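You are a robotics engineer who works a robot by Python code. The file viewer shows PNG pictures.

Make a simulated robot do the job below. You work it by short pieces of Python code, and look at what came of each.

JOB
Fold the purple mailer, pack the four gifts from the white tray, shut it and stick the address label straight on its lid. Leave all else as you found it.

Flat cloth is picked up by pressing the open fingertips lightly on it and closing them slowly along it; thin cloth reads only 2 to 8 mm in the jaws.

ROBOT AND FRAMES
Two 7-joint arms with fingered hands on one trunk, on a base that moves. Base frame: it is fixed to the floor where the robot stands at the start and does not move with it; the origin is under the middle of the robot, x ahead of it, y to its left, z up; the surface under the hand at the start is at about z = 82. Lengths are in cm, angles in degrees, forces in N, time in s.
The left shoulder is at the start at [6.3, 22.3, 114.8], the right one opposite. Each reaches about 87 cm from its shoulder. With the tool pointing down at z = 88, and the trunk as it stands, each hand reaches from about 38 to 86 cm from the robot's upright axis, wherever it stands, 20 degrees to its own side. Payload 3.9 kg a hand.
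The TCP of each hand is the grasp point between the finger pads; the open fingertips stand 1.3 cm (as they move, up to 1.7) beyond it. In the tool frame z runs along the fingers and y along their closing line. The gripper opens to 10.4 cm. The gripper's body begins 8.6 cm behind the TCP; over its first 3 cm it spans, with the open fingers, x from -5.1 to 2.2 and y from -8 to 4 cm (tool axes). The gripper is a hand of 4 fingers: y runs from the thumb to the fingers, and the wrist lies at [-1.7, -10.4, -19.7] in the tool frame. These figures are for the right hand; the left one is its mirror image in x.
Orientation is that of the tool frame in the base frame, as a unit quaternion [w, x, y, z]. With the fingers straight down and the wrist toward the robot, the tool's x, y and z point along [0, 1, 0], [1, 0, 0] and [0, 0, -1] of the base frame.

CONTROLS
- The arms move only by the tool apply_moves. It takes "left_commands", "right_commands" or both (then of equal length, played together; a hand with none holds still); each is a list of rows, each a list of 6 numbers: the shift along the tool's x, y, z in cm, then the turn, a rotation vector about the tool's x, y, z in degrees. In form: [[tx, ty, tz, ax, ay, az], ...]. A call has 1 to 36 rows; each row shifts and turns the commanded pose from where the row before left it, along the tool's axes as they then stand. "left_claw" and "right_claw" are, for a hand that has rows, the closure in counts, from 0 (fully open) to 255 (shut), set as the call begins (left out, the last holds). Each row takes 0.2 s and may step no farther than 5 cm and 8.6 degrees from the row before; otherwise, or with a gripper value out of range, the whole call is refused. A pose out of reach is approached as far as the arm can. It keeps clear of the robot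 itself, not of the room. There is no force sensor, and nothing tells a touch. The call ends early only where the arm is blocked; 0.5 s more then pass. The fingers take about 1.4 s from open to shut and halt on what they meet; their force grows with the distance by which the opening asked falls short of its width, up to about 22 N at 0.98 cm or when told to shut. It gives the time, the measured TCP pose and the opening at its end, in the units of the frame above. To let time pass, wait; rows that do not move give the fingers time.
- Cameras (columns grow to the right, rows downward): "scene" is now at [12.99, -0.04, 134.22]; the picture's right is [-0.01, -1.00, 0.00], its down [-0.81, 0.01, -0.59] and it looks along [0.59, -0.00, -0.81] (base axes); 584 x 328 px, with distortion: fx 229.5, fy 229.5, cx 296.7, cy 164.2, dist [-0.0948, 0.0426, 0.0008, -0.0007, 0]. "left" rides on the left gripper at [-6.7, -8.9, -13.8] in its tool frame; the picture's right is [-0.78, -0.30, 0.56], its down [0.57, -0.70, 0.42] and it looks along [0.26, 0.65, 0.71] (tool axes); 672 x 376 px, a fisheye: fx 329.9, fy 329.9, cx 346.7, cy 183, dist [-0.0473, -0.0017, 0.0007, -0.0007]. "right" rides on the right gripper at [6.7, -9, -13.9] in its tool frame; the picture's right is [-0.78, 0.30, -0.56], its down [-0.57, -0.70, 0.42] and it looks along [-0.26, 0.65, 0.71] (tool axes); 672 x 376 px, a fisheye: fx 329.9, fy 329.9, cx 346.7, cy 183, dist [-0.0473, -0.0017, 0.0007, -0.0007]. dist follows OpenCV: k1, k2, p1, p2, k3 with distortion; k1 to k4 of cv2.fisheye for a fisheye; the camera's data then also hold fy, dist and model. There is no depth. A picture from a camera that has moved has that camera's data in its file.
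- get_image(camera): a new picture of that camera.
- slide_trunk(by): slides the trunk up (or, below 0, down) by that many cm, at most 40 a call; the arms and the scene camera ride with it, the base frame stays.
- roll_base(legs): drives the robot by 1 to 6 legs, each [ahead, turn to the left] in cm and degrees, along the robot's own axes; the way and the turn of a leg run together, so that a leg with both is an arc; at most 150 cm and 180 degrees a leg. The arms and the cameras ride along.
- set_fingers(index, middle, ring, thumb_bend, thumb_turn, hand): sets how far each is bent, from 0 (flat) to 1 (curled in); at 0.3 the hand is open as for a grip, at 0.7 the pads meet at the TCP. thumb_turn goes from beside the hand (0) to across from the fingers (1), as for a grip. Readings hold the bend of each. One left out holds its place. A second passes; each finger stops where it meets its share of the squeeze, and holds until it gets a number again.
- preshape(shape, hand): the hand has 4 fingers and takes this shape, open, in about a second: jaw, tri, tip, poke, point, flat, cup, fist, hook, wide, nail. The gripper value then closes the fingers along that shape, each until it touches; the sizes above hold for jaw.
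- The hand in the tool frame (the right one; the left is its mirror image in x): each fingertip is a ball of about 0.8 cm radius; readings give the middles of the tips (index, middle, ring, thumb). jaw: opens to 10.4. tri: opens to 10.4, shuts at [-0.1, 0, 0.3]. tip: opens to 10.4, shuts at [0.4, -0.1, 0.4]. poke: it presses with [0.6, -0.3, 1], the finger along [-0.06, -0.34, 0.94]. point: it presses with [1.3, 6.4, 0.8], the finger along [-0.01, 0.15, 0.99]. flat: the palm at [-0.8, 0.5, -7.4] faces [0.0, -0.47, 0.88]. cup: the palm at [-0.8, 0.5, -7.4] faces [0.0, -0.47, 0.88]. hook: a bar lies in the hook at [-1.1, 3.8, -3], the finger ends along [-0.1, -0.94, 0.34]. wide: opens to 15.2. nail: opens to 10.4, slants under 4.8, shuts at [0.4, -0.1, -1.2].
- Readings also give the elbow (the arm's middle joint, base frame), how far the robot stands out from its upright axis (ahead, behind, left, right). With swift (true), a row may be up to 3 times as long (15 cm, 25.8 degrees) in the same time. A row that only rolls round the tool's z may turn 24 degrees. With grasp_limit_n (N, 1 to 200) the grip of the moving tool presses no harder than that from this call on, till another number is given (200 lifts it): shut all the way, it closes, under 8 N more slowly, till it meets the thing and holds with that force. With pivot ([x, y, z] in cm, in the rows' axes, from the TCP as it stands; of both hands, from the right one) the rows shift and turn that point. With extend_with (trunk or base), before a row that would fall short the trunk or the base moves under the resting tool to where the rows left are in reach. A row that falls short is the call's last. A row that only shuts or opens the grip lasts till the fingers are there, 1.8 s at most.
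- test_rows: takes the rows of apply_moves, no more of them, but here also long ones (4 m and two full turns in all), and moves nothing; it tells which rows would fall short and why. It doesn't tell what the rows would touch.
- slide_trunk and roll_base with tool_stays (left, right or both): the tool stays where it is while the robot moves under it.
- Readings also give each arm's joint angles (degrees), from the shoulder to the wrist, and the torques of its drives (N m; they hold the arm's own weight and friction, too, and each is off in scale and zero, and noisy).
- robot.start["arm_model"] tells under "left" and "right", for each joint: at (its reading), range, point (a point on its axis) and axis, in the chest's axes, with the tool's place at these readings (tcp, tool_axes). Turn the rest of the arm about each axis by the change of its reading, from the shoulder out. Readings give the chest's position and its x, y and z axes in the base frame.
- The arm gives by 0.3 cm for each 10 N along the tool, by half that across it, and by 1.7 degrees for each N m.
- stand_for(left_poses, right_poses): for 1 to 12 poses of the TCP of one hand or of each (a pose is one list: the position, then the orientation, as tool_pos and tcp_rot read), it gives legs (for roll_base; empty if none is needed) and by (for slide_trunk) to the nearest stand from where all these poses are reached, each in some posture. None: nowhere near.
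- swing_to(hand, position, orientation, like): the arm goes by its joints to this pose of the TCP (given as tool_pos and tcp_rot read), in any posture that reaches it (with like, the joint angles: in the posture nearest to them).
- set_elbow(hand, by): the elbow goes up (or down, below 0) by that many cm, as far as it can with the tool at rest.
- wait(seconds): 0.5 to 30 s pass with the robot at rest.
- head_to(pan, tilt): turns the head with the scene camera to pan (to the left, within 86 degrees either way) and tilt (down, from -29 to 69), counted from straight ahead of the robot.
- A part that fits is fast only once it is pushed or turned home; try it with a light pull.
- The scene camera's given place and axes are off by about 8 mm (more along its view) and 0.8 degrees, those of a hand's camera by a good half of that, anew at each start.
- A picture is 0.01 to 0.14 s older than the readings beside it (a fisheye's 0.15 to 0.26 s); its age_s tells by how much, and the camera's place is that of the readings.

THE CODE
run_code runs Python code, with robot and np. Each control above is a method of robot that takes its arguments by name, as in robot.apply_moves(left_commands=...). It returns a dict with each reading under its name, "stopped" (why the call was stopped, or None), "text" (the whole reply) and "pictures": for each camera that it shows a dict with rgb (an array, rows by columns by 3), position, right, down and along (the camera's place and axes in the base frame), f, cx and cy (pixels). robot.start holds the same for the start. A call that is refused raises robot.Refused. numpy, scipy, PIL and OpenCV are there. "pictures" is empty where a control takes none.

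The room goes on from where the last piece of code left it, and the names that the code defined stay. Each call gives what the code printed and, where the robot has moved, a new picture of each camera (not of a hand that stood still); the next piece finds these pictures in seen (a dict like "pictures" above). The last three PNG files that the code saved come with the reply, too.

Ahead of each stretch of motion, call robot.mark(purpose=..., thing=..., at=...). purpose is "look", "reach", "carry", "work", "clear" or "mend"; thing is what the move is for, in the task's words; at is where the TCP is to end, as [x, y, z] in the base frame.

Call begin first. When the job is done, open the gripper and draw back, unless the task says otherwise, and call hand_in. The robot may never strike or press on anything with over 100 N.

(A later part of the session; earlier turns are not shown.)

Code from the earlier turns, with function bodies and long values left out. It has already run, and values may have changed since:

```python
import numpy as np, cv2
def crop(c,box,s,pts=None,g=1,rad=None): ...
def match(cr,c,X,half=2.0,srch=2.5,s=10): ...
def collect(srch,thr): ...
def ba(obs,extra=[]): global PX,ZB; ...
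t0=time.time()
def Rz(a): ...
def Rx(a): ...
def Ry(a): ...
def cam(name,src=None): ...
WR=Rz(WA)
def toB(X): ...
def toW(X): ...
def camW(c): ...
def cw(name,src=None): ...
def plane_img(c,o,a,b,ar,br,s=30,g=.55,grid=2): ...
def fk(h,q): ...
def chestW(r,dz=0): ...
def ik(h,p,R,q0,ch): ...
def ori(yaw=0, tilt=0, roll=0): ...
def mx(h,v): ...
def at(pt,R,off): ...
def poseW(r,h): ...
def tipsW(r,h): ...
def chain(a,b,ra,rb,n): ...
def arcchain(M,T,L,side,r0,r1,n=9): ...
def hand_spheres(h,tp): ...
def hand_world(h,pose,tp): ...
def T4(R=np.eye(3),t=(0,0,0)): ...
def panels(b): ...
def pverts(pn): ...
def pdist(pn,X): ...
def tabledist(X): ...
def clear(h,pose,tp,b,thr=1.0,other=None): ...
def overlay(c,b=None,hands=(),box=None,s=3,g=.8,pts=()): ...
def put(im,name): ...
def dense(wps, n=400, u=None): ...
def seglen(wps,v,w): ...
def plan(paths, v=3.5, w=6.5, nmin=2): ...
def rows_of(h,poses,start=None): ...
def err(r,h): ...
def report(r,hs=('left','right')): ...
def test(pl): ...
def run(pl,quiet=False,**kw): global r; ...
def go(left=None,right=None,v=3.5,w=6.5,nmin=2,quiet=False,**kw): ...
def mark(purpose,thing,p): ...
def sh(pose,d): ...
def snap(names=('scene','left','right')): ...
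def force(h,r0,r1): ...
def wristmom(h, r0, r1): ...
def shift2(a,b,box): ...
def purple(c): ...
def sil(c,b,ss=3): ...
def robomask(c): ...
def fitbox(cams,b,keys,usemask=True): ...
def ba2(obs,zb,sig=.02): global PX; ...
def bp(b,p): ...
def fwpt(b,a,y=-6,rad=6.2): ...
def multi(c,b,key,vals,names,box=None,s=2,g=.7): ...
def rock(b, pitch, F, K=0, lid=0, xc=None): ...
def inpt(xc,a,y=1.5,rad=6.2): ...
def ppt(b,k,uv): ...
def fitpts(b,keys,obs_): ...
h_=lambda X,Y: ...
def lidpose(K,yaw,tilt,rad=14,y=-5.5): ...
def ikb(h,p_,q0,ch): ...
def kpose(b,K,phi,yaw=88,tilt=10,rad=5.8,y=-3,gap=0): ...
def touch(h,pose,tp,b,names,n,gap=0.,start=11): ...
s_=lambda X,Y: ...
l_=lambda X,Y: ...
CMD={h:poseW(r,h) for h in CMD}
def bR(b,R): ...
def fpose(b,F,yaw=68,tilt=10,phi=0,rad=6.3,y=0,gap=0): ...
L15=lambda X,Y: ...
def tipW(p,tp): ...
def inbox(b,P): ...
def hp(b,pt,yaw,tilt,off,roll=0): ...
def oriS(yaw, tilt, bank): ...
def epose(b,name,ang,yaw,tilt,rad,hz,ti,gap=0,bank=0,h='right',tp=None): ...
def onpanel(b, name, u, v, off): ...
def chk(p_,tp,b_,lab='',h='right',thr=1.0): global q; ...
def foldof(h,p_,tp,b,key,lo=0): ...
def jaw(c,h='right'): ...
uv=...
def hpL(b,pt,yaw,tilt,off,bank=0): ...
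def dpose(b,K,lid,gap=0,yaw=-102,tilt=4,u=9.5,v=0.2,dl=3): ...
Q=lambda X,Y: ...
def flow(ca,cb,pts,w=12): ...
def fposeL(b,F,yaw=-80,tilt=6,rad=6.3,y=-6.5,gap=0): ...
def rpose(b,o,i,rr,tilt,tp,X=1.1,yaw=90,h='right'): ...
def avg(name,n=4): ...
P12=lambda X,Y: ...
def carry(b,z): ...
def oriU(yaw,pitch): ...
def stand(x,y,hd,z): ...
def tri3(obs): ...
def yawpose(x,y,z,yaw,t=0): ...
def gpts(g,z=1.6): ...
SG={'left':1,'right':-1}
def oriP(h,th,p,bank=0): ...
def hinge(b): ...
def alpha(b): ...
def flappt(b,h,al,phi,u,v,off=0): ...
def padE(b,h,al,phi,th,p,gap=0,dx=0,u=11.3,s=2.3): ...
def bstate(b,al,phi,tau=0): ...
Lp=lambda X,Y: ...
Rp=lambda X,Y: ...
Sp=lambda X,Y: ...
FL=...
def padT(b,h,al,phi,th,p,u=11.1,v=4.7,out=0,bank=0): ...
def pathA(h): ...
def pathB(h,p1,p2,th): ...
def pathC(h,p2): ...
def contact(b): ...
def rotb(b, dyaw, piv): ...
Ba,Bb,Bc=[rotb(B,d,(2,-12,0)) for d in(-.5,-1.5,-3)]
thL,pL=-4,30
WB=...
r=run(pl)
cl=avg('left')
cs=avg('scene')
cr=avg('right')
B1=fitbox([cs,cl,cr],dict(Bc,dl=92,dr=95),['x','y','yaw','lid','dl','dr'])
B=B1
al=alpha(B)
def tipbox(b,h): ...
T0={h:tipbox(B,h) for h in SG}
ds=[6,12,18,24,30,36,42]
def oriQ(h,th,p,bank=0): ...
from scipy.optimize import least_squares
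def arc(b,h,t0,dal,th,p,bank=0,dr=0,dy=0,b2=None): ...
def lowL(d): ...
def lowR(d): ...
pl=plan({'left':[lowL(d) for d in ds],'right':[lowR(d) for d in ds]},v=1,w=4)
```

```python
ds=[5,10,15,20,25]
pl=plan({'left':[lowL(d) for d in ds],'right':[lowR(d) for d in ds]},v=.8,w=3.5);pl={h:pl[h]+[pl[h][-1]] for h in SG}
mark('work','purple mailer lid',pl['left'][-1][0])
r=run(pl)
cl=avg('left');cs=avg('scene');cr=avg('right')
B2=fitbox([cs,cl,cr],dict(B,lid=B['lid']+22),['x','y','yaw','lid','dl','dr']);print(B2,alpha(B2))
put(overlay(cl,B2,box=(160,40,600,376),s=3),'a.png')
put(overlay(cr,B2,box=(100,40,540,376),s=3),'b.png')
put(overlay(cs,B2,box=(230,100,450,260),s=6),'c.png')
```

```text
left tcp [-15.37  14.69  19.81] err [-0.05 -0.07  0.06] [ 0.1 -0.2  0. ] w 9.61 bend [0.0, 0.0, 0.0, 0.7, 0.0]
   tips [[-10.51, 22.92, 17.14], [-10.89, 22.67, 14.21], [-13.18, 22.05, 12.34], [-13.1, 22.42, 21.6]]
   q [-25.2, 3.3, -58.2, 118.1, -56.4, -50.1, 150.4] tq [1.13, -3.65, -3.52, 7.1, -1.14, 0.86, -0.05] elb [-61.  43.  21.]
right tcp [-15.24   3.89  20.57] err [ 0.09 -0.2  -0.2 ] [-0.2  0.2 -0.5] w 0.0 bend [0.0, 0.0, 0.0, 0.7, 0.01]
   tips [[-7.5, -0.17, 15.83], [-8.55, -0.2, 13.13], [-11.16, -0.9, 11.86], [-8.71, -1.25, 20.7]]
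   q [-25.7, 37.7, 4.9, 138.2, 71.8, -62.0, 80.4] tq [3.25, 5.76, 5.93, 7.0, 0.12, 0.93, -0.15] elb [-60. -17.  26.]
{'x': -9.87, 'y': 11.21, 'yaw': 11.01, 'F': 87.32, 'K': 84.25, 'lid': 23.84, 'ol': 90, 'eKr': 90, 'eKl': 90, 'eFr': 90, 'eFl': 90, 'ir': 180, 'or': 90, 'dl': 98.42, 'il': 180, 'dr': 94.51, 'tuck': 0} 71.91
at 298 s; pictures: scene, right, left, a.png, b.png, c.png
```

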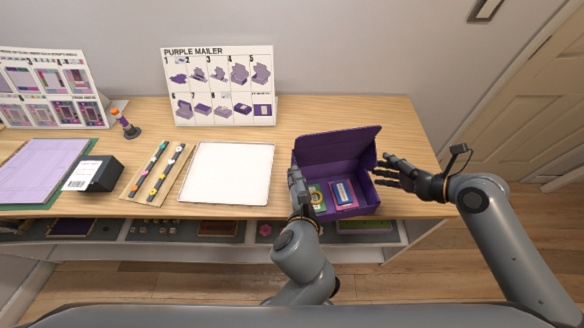

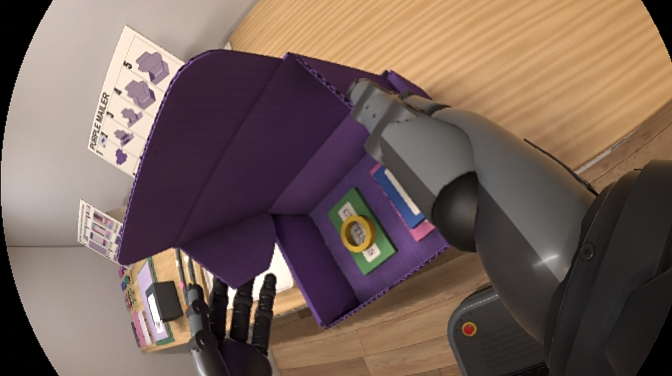

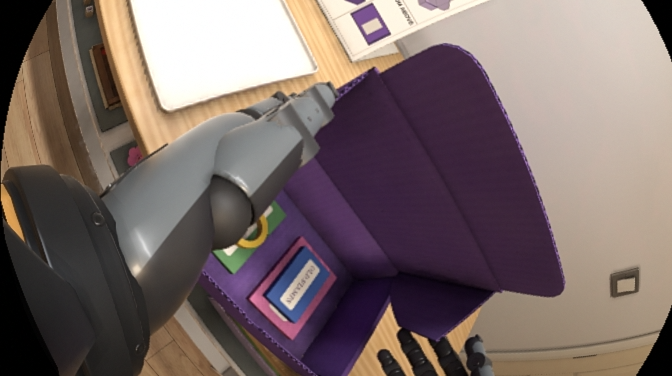

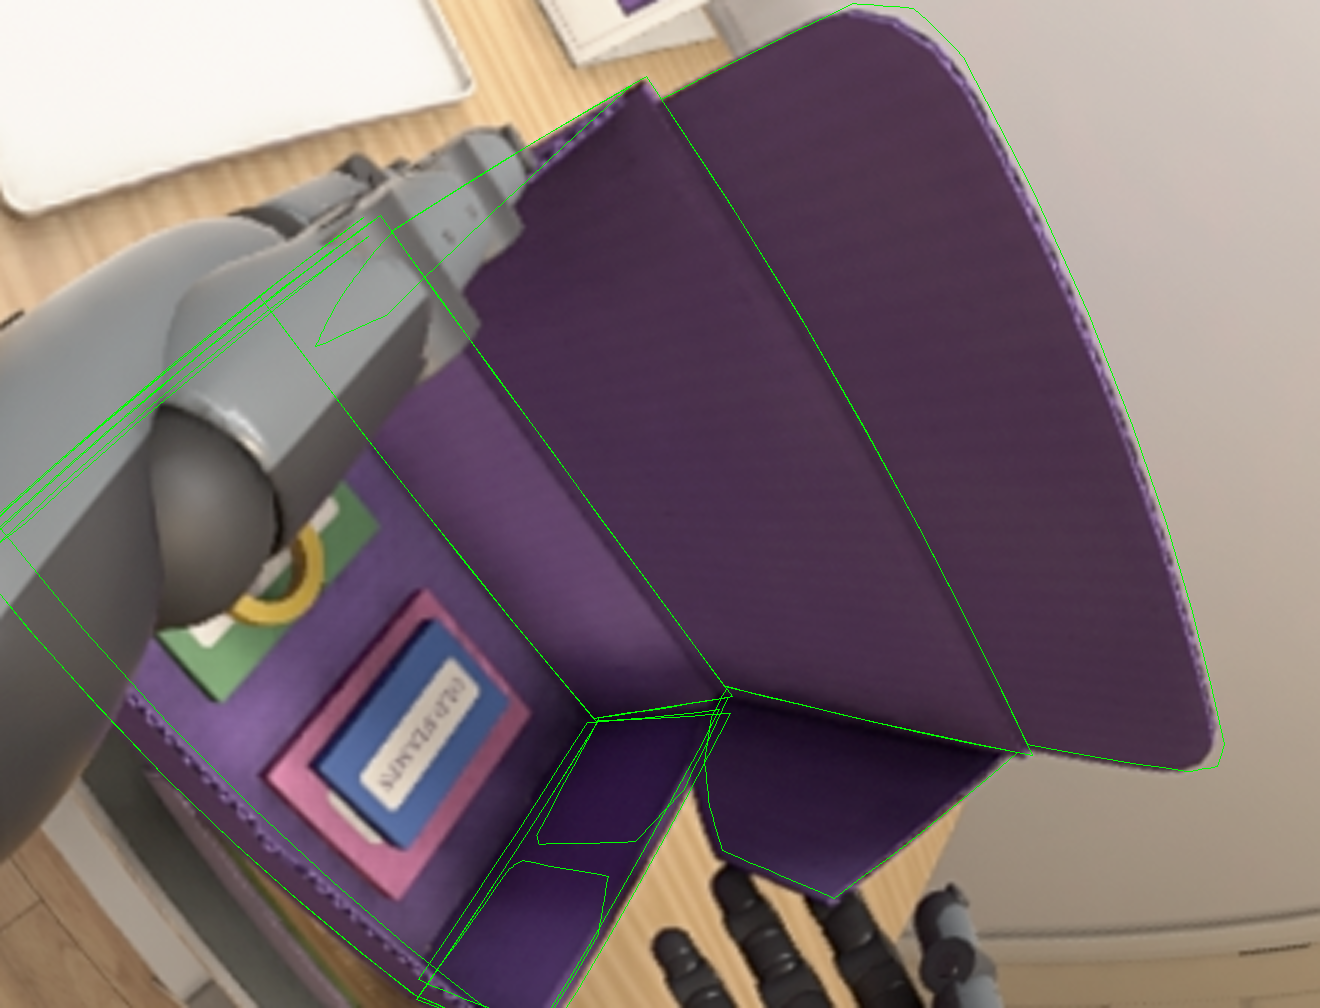

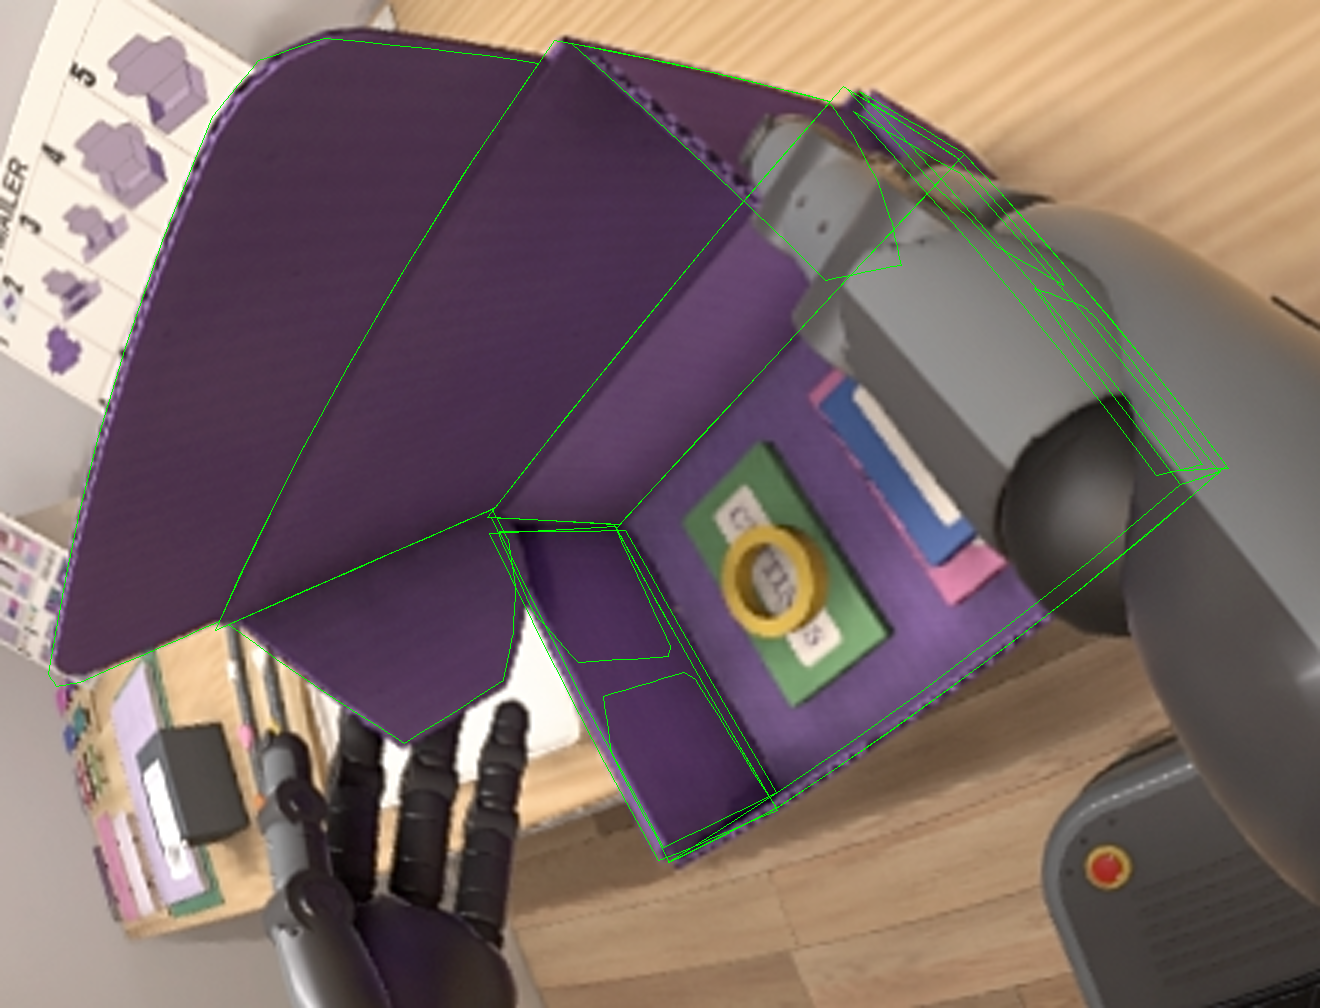

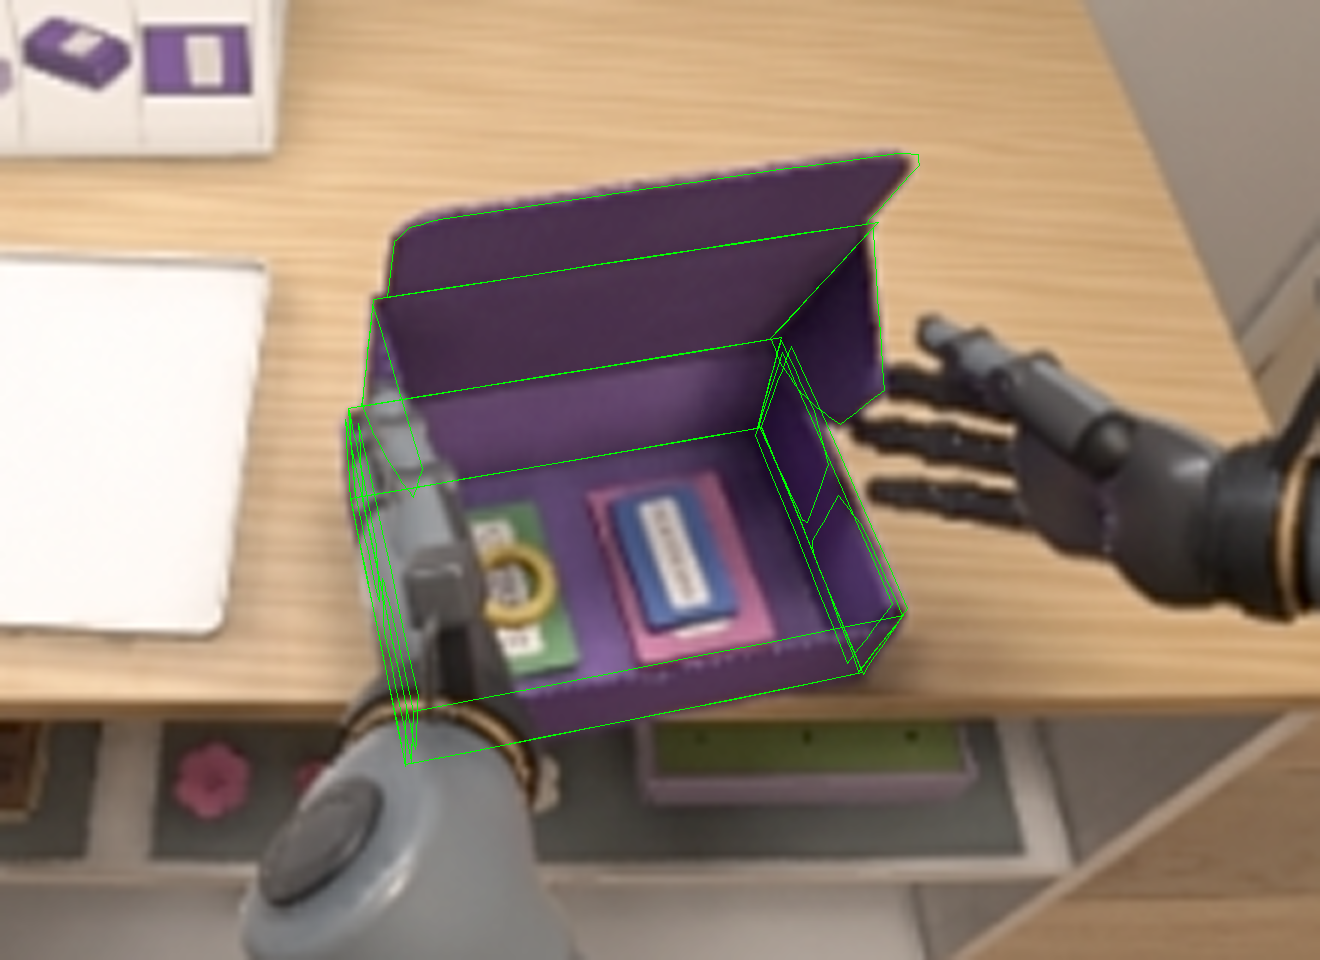

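```python
put(crop(cl,(370,245,430,335),13,g=.5),'a.png')
put(crop(cr,(245,195,305,275),14,g=.5),'b.png')
put(crop(cr,(340,50,440,120),13,g=.55),'c.png')
for h in SG:print(h,np.round(inbox(B2,tipsW(r,h)),2).tolist(),r[h+'_fingertips'],r[h+'_joint torques'])
print(panels(B2)['dr'],panels(B2)['ir'],panels(B2)['or'])
```

```text
left [[1.61, 11.62, 17.14], [1.19, 11.44, 14.21], [-1.17, 11.27, 12.34], [-1.03, 11.62, 21.6]] [[-1.64, 9.5, -2.36], [1.07, 10.53, -1.75], [3.91, 9.7, -2.32], [-4.01, 5.5, -4.66]] [1.13, -3.65, -3.52, 7.1, -1.14, 0.86, -0.05]
right [[0.15, -11.62, 15.83], [-0.88, -11.45, 13.13], [-3.58, -11.64, 11.86], [-1.24, -12.45, 20.7]] [[1.57, 9.53, -2.37], [-1.07, 10.6, -1.85], [-3.87, 9.73, -2.41], [4.04, 5.62, -4.6]] [3.25, 5.76, 5.93, 7.0, 0.12, 0.93, -0.15]
(array([[-0.30479523,  0.94520185, -0.11701851,  0.93684406],
       [-0.0593014 ,  0.10379228,  0.99282955,  1.69883067],
       [ 0.95056994,  0.30954907,  0.0244164 ,  7.96025129],
       [ 0.        ,  0.        ,  0.        ,  1.        ]]), array([[ 0.2,  0. ],
       [ 0.9, -1.7],
       [ 2.7, -3.8],
       [ 4.8, -5.5],
       [ 7. , -6.9],
       [12.5, -6.9],
       [15. ,  0. ]])) (array([[ 9.81593866e-01,  1.27218448e-16,  1.90980319e-01,
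        -7.62598125e+00],
       [ 1.90980319e-01, -6.53872867e-16, -9.81593866e-01,
        -3.23727926e-01],
       [ 0.00000000e+00,  1.00000000e+00, -6.66133815e-16,
         8.00000000e+00],
       [ 0.00000000e+00,  0.00000000e+00,  0.00000000e+00,
         1.00000000e+00]]), array([[-7.75,  0.  ],
       [ 7.75,  0.  ],
       [ 7.4 , -7.7 ],
       [-7.4 , -7.7 ]])) (array([[ 9.81593866e-01, -4.24061494e-17, -1.90980319e-01,
        -7.50184405e+00],
       [ 1.90980319e-01,  2.17957622e-16,  9.81593866e-01,
        -9.61763939e-01],
       [ 0.00000000e+00, -1.00000000e+00,  2.22044605e-16,
         1.00000000e-01],
       [ 0.00000000e+00,  0.00000000e+00,  0.00000000e+00,
         1.00000000e+00]]), array([[-8.1,  0. ],
       [ 8.1,  0. ],
       [ 8.1, -7.9],
       [-8.1, -7.9]]))
at 298 s; pictures: a.png, b.png, c.png
```

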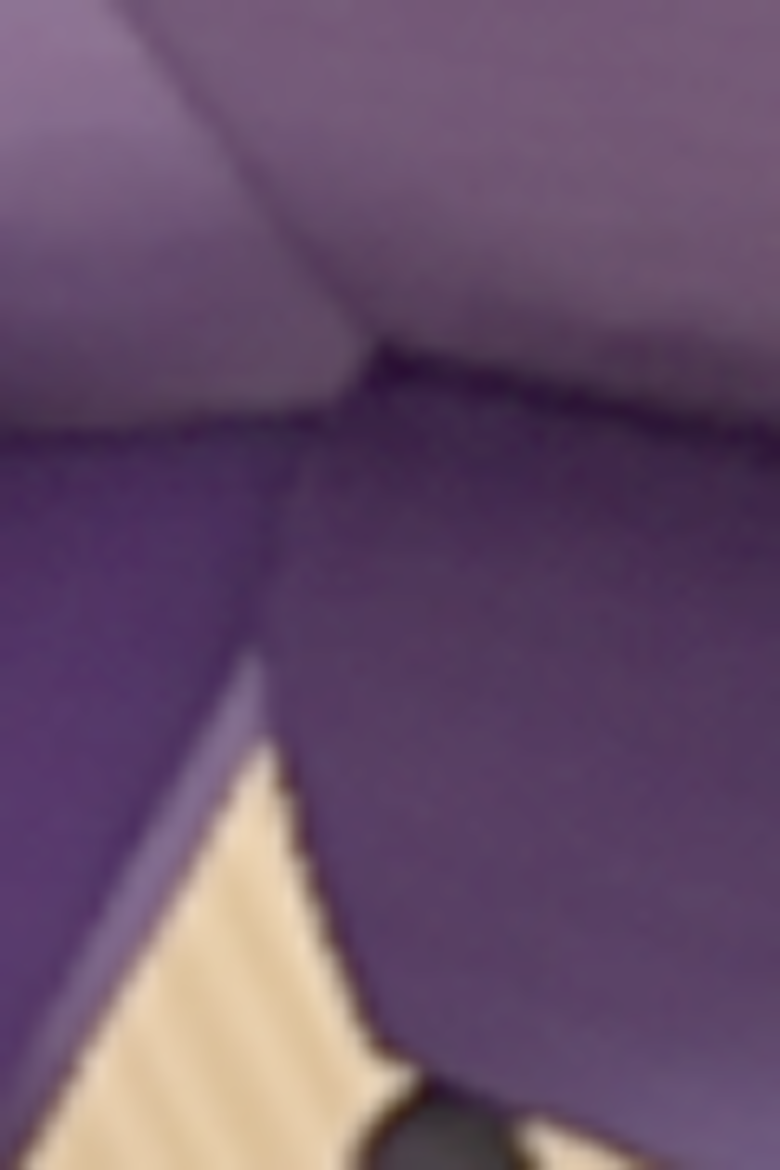

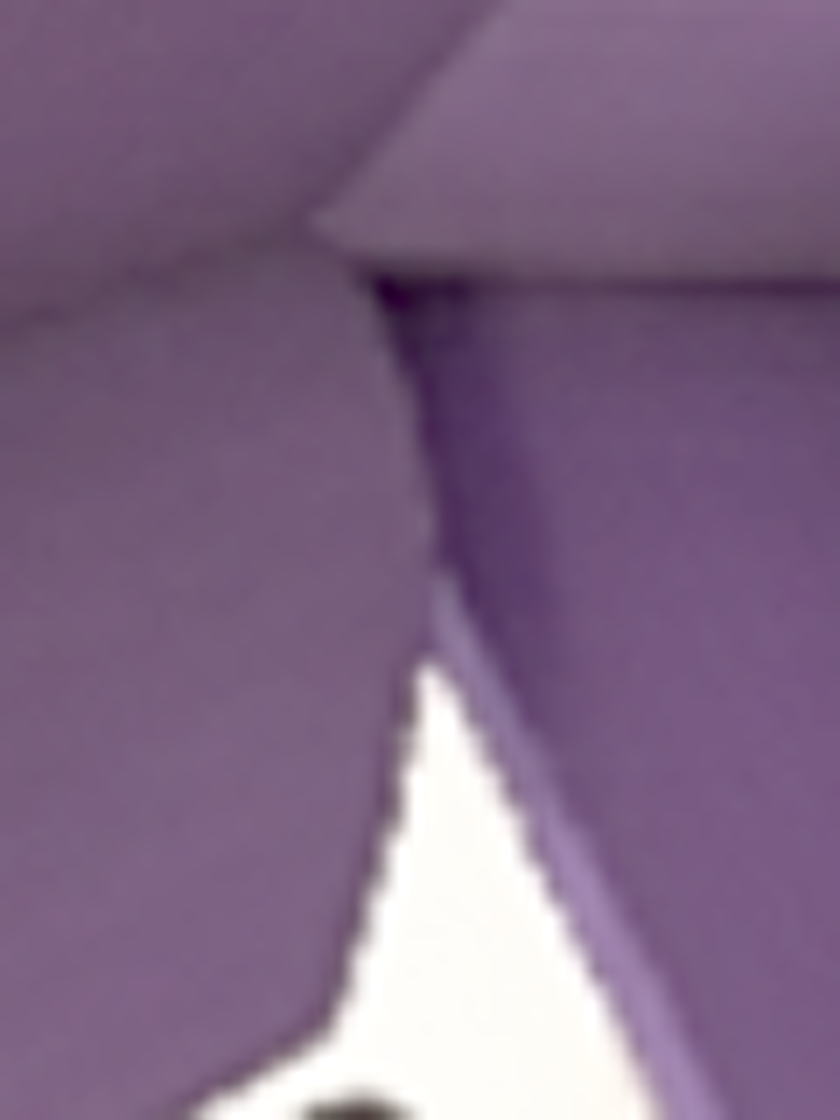

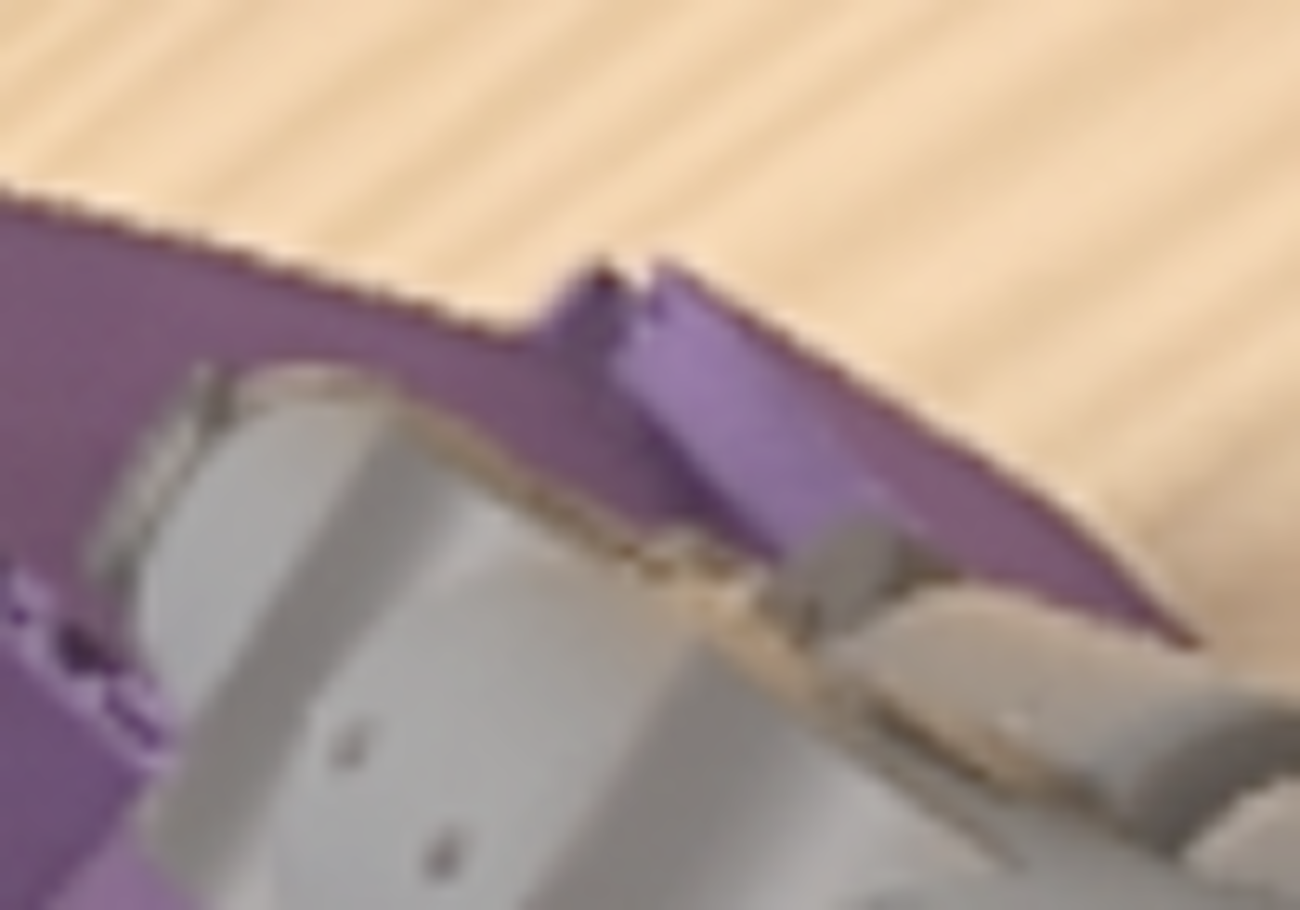

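```python
B=B2
from matplotlib.path import Path as MPath
POLY=np.array([[.2,0],[.9,1.7],[2.7,3.8],[4.8,5.5],[7,6.9],[12.5,6.9],[15,0]])
def uv(b,al,Pb):
    a=np.radians(al);d=np.atleast_2d(Pb)-hinge(b)
    return np.c_[-d[:,0]*np.cos(a)+d[:,2]*np.sin(a),-d[:,0]*np.sin(a)-d[:,2]*np.cos(a)]
def fromuv(b,al,u,v,y):
    a=np.radians(al);return hinge(b)+np.array([-u*np.cos(a)-v*np.sin(a),y,u*np.sin(a)-v*np.cos(a)])
def flapgap(b,h,pose,tp,al,phi):
    S,N=hand_world(h,pose,tp);Pb=inbox(b,S[:,:3]);U=uv(b,al,Pb);ins=MPath(POLY).contains_points(U)
    gp=SG[h]*Pb[:,1]-S[:,3]-(11.52-U[:,1]*np.tan(np.radians(phi-90)));gp[~ins]=9
    i=np.argmin(gp);return gp[i],N[i],np.round(U[i],1)
def padQ(b,h,P,th,p,bank): return at(bp(b,P),bR(b,oriQ(h,th,p,bank)),FL[h][1])
t0=tipbox(B,'right');t1=fromuv(B,80,9.5,1.3,-12.4);print(t0,t1)
WR=[]
for k in(.2,.4,.6,.8,1):
    P=t0+(t1-t0)*k+np.array([0,0,.8*np.sin(np.pi*k)]);a_=72+8*min(1,k*2)
    o=(11.8-3*k,45+20*k,.8+12*k)
    g_=flapgap(B,'right',padQ(B,'right',P,*o),FL['right'],a_,96)
    P[1]+=g_[0]+.2
    p_=padQ(B,'right',P,*o);WR.append(p_)
    print(k,g_,np.round(inbox(B,tipW(p_,FL['right']))[:,1],2),np.round(uv(B,a_,inbox(B,tipW(p_,FL['right']))),1).tolist(),[ (a2,np.round(flapgap(B,'right',p_,FL['right'],a2,96)[0],2)) for a2 in(72,77,82)])
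print('now',flapgap(B,'right',CMD['right'],FL['right'],72,96),flapgap(B,'left',CMD['left'],FL['left'],72,96))
pl=plan({'right':WR},v=1.1,w=4);t=test(pl)
```

```text
Traceback (most recent call last):
  File "code186", line 2, in <module>
    from matplotlib.path import Path as MPath
ModuleNotFoundError: No module named 'matplotlib'
at 298 s; pictures: none, as the robot has not moved
```

```python
import cv2
B=B2
POLY=np.array([[.2,0],[.9,1.7],[2.7,3.8],[4.8,5.5],[7,6.9],[12.5,6.9],[15,0]],np.float32)
def uv(b,al,Pb):
    a=np.radians(al);d=np.atleast_2d(Pb)-hinge(b)
    return np.c_[-d[:,0]*np.cos(a)+d[:,2]*np.sin(a),-d[:,0]*np.sin(a)-d[:,2]*np.cos(a)]
def fromuv(b,al,u,v,y):
    a=np.radians(al);return hinge(b)+np.array([-u*np.cos(a)-v*np.sin(a),y,u*np.sin(a)-v*np.cos(a)])
def flapgap(b,h,pose,tp,al,phi):
    S,N=hand_world(h,pose,tp);Pb=inbox(b,S[:,:3]);U=uv(b,al,Pb);ins=np.array([cv2.pointPolygonTest(POLY,(float(a),float(c)),False)>=0 for a,c in U])
    gp=SG[h]*Pb[:,1]-S[:,3]-(11.52-U[:,1]*np.tan(np.radians(phi-90)));gp[~ins]=9
    i=np.argmin(gp);return round(float(gp[i]),2),N[i],np.round(U[i],1).tolist()
def padQ(b,h,P,th,p,bank): return at(bp(b,P),bR(b,oriQ(h,th,p,bank)),FL[h][1])
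t0=tipbox(B,'right');t1=fromuv(B,80,9.5,1.3,-12.4);print(t0,t1)
WR=[]
for k in(.2,.4,.6,.8,1):
    P=t0+(t1-t0)*k+np.array([0,0,.8*np.sin(np.pi*k)]);a_=72+8*min(1,k*2)
    o=(11.8-3*k,45+20*k,.8+12*k)
    g_=flapgap(B,'right',padQ(B,'right',P,*o),FL['right'],a_,96)
    P[1]+=g_[0]+.2
    p_=padQ(B,'right',P,*o);WR.append(p_)
    print(k,g_,np.round(inbox(B,tipW(p_,FL['right']))[:,1],2),np.round(uv(B,a_,inbox(B,tipW(p_,FL['right']))),1).tolist(),[ (a2,flapgap(B,'right',p_,FL['right'],a2,96)[0]) for a2 in(72,77,82)])
print('now',flapgap(B,'right',CMD['right'],FL['right'],72,96),flapgap(B,'left',CMD['left'],FL['left'],72,96))
pl=plan({'right':WR},v=1.1,w=4);t=test(pl)
```

```text
[ -0.9475531  -11.22956347  13.38150165] [  5.86157792 -12.4         17.11018232]
0.2 (-0.13, 'middletip', [8.5, 6.4]) [-11.62 -11.39 -11.38 -12.5 ] [[10.7, 4.5], [8.5, 6.4], [8.2, 9.3], [15.7, 4.2]] [(72, -0.25), (77, -0.17), (82, -0.05)]
0.4 (-0.01, 'middletip', [8.9, 5.3]) [-11.84 -11.51 -11.37 -12.77] [[11.1, 3.3], [8.9, 5.3], [8.6, 8.3], [16.0, 3.0]] [(72, -0.31), (77, -0.22), (82, -0.14)]
0.6 (0.09, 'middletip', [9.3, 4.1]) [-12.07 -11.64 -11.38 -13.06] [[11.3, 2.0], [9.3, 4.1], [9.1, 7.0], [16.2, 1.5]] [(72, -0.34), (77, -0.25), (82, -0.16)]
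0.8 (0.1, 'ringtip', [9.5, 5.6]) [-12.4  -11.87 -11.48 -13.44] [[11.3, 0.5], [9.5, 2.7], [9.5, 5.6], [16.2, -0.4]] [(72, -0.34), (77, -0.25), (82, -0.16)]
1 (0.06, 'ringtip', [9.8, 4.2]) [-12.77 -12.14 -11.63 -13.87] [[11.2, -1.0], [9.5, 1.3], [9.8, 4.2], [16.0, -2.2]] [(72, -0.34), (77, -0.25), (82, -0.16)]
now (-0.31, 'indextip', [10.4, 5.7]) (-0.29, 'indextip', [10.8, 4.0])
13 rows: every row is in reach
right fingertips at the last pose, as now bent (base frame): [[52.1, -37.7, 100.9], [50.2, -37.1, 98.8], [47.2, -36.6, 98.7], [52.6, -38.8, 105.9]]
at 298 s; pictures: scene
```

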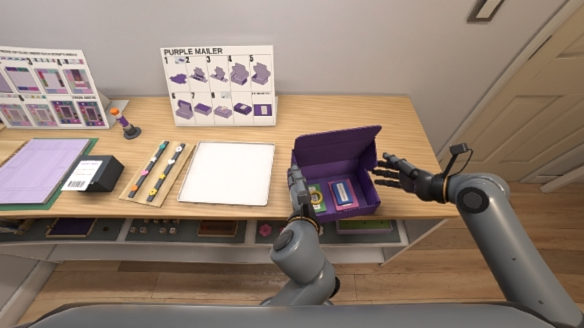

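```python
def slideR(k,bank,a_,ref=None):
    P=t0+(t1-t0)*k+np.array([0,0,.8*np.sin(np.pi*k)]);o=(11.8-2*k,45+20*k,bank)
    g_=flapgap(B,'right',padQ(B,'right',P,*o),FL['right'],a_,96)
    P[1]+=g_[0]+.25
    p_=padQ(B,'right',P,*o)
    print(k,g_,np.round(inbox(B,tipW(p_,FL['right']))[:,1],2),np.round(uv(B,a_,inbox(B,tipW(p_,FL['right']))),1).tolist())
    return p_
WR=[slideR(.06,-5,72),slideR(.28,-5,77),slideR(.5,0,80)]
tl=tipbox(B,'left')
WL=[arc(B,'left',tl,-d,-1,32.4,4.3,0,.03*d) for d in(1,4,7)]
print([flapgap(B,'left',p_,FL['left'],a_,96) for p_,a_ in zip(WL,(72,77,80))])
pl=plan({'left':WL,'right':WR},v=.9,w=4);pl={h:pl[h]+[pl[h][-1]] for h in SG}
t=test(pl)
if 'every row is in reach' in t:
    mark('mend','purple mailer lid',WR[-1][0])
    r=run(pl)
    cl=avg('left');cs=avg('scene');cr=avg('right')
    B2=fitbox([cs,cl,cr],dict(B,lid=17),['x','y','yaw','lid','dl','dr']);print(B2,alpha(B2))
    for h in SG:print(h,np.round(inbox(B2,tipsW(r,h))[:,1],2),np.round(uv(B2,alpha(B2),inbox(B2,tipsW(r,h))),1).tolist())
    put(overlay(cl,B2,box=(160,40,600,376),s=3),'a.png')
    put(overlay(cr,B2,box=(100,40,540,376),s=3),'b.png')
```

```text
0.06 (-0.57, 'indextip', [10.6, 5.2]) [-11.48 -11.62 -12.01 -12.05] [[10.6, 5.2], [8.4, 7.1], [8.0, 10.0], [15.6, 4.9]]
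0.28 (-0.43, 'indextip', [10.9, 4.2]) [-11.59 -11.74 -12.12 -12.13] [[10.9, 4.2], [8.6, 6.0], [8.2, 8.9], [15.9, 4.0]]
0.5 (-0.08, 'indextip', [11.2, 2.9]) [-11.72 -11.64 -11.78 -12.43] [[11.2, 2.9], [9.0, 4.8], [8.7, 7.8], [16.2, 2.5]]
[(-0.27, 'indextip', [10.9, 3.9]), (-0.13, 'indextip', [10.9, 4.4]), (-0.02, 'indextip', [10.9, 4.5])]
10 rows: every row is in reach
left fingertips at the last pose, as now bent (base frame): [[46.4, -13.0, 99.9], [45.9, -13.4, 97.0], [43.7, -13.5, 95.2], [43.9, -13.0, 104.4]]
right fingertips at the last pose, as now bent (base frame): [[48.3, -36.7, 100.3], [46.8, -36.6, 97.8], [43.9, -36.8, 97.0], [47.8, -37.4, 105.4]]
Traceback (most recent call last):
  File "code188", line 15, in <module>
    mark('mend','purple mailer lid',WR[-1][0])
    ~~~~^^^^^^^^^^^^^^^^^^^^^^^^^^^^^^^^^^^^^^
  File "code11", line 9, in toB
    def toB(X): return np.asarray(X,float)@WR.T+WO
                                           ^^^^
AttributeError: 'list' object has no attribute 'T'
at 298 s; pictures: scene
```

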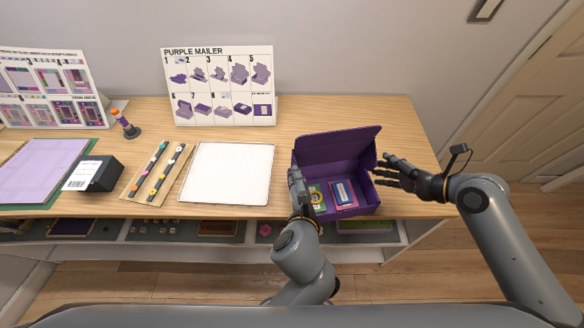

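```python
wayR=WR;WR=Rz(-10.2)
print(poseW(r,'left')[0],poseW(r,'right')[0],'expected [-15.37 14.69 19.81] [-15.24 3.89 20.57]')
import types
used=set()
def names(co):
    s=set(co.co_names)
    for c in co.co_consts:
        if isinstance(c,types.CodeType):s|=names(c)
    return s
for n in['toB','toW','poseW','tipsW','chestW','snap','avg','plan','run','go','test','report','mark','ik','fk','clear','hand_world','panels','fitbox','overlay','crop','ortho','onz','proj','ray','inbox','bp','bR','at','sh','ori','jaw','tipW','put','px']:
    u=[k for k in names(globals()[n].__code__) if k in globals() and not callable(globals()[k]) and not isinstance(globals()[k],types.ModuleType)]
    if u:print(n,u)
```

```text
[-15.36642029  14.68941834  19.81      ] [-15.24217794   3.89075343  20.57      ] expected [-15.37 14.69 19.81] [-15.24 3.89 20.57]
toB ['T', 'WO', 'WR']
toW ['WO', 'WR']
poseW ['T', 'WR']
chestW ['T', 'WR']
snap ['CAL', 'robot']
plan ['CMD']
run ['CMD', 'r', 'robot']
test ['robot']
mark ['robot']
ik ['T', 'AM', 'x']
fk ['T', 'AM']
hand_world ['T']
fitbox ['x']
ori ['R0']
at 298 s; pictures: none, as the robot has not moved
```

```python
def look(b0,keys=('x','y','yaw','lid','dl','dr'),bl=(160,40,600,376),br=(100,40,540,376),bs=(230,100,450,260)):
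    global cl,cs,cr
    cl=avg('left');cs=avg('scene');cr=avg('right')
    b=fitbox([cs,cl,cr],b0,list(keys));print({k:b[k] for k in keys},'alpha',round(alpha(b),1))
    for h in SG:print(h,np.round(inbox(b,tipsW(r,h))[:,1],2),np.round(uv(b,alpha(b),inbox(b,tipsW(r,h))),1).tolist())
    put(overlay(cl,b,box=bl,s=3),'a.png');put(overlay(cr,b,box=br,s=3),'b.png');put(overlay(cs,b,box=bs,s=6),'c.png')
    return b
mark('mend','purple mailer lid',wayR[-1][0])
r=run(pl)
B2=look(dict(B,lid=17))
```

```text
left tcp [-14.65  15.18  20.51] err [-0.1   0.07 -0.13] [ 0.  -0.1  0.1] w 9.61 bend [0.02, 0.01, 0.0, 0.7, 0.0]
   tips [[-9.71, 23.12, 17.85], [-10.15, 22.81, 14.99], [-12.48, 22.54, 13.03], [-12.4, 22.92, 22.29]]
   q [-23.9, 2.9, -57.8, 119.3, -54.2, -51.6, 148.4] tq [2.32, -3.0, -2.71, 7.51, -1.18, 1.01, -0.15] elb [-60.  43.  20.]
right tcp [-10.38   4.69  24.12] err [ 0.2  -0.09 -0.1 ] [-0.1  0.2 -0.4] w 0.0 bend [0.0, 0.0, 0.0, 0.7, 0.01]
   tips [[-3.42, 0.17, 18.39], [-5.05, -0.14, 15.86], [-7.81, -0.57, 15.11], [-3.9, -0.46, 23.41]]
   q [-8.5, 44.5, 2.0, 133.7, 72.9, -73.3, 98.2] tq [6.17, 7.41, 7.04, 6.5, -0.08, 1.13, -0.06] elb [-51. -20.  27.]
{'x': -9.79, 'y': 11.07, 'yaw': 13.53, 'lid': 8.34, 'dl': 99.87, 'dr': 91.76} alpha 87.4
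left [11.69 11.5  11.78 12.13] [[10.1, 5.4], [7.3, 6.1], [5.4, 8.5], [14.7, 7.9]]
right [-12.09 -12.01 -11.78 -12.59] [[10.6, 4.7], [8.2, 6.4], [7.6, 9.3], [15.7, 5.1]]
at 301 s; pictures: scene, right, left, a.png, b.png, c.png
```

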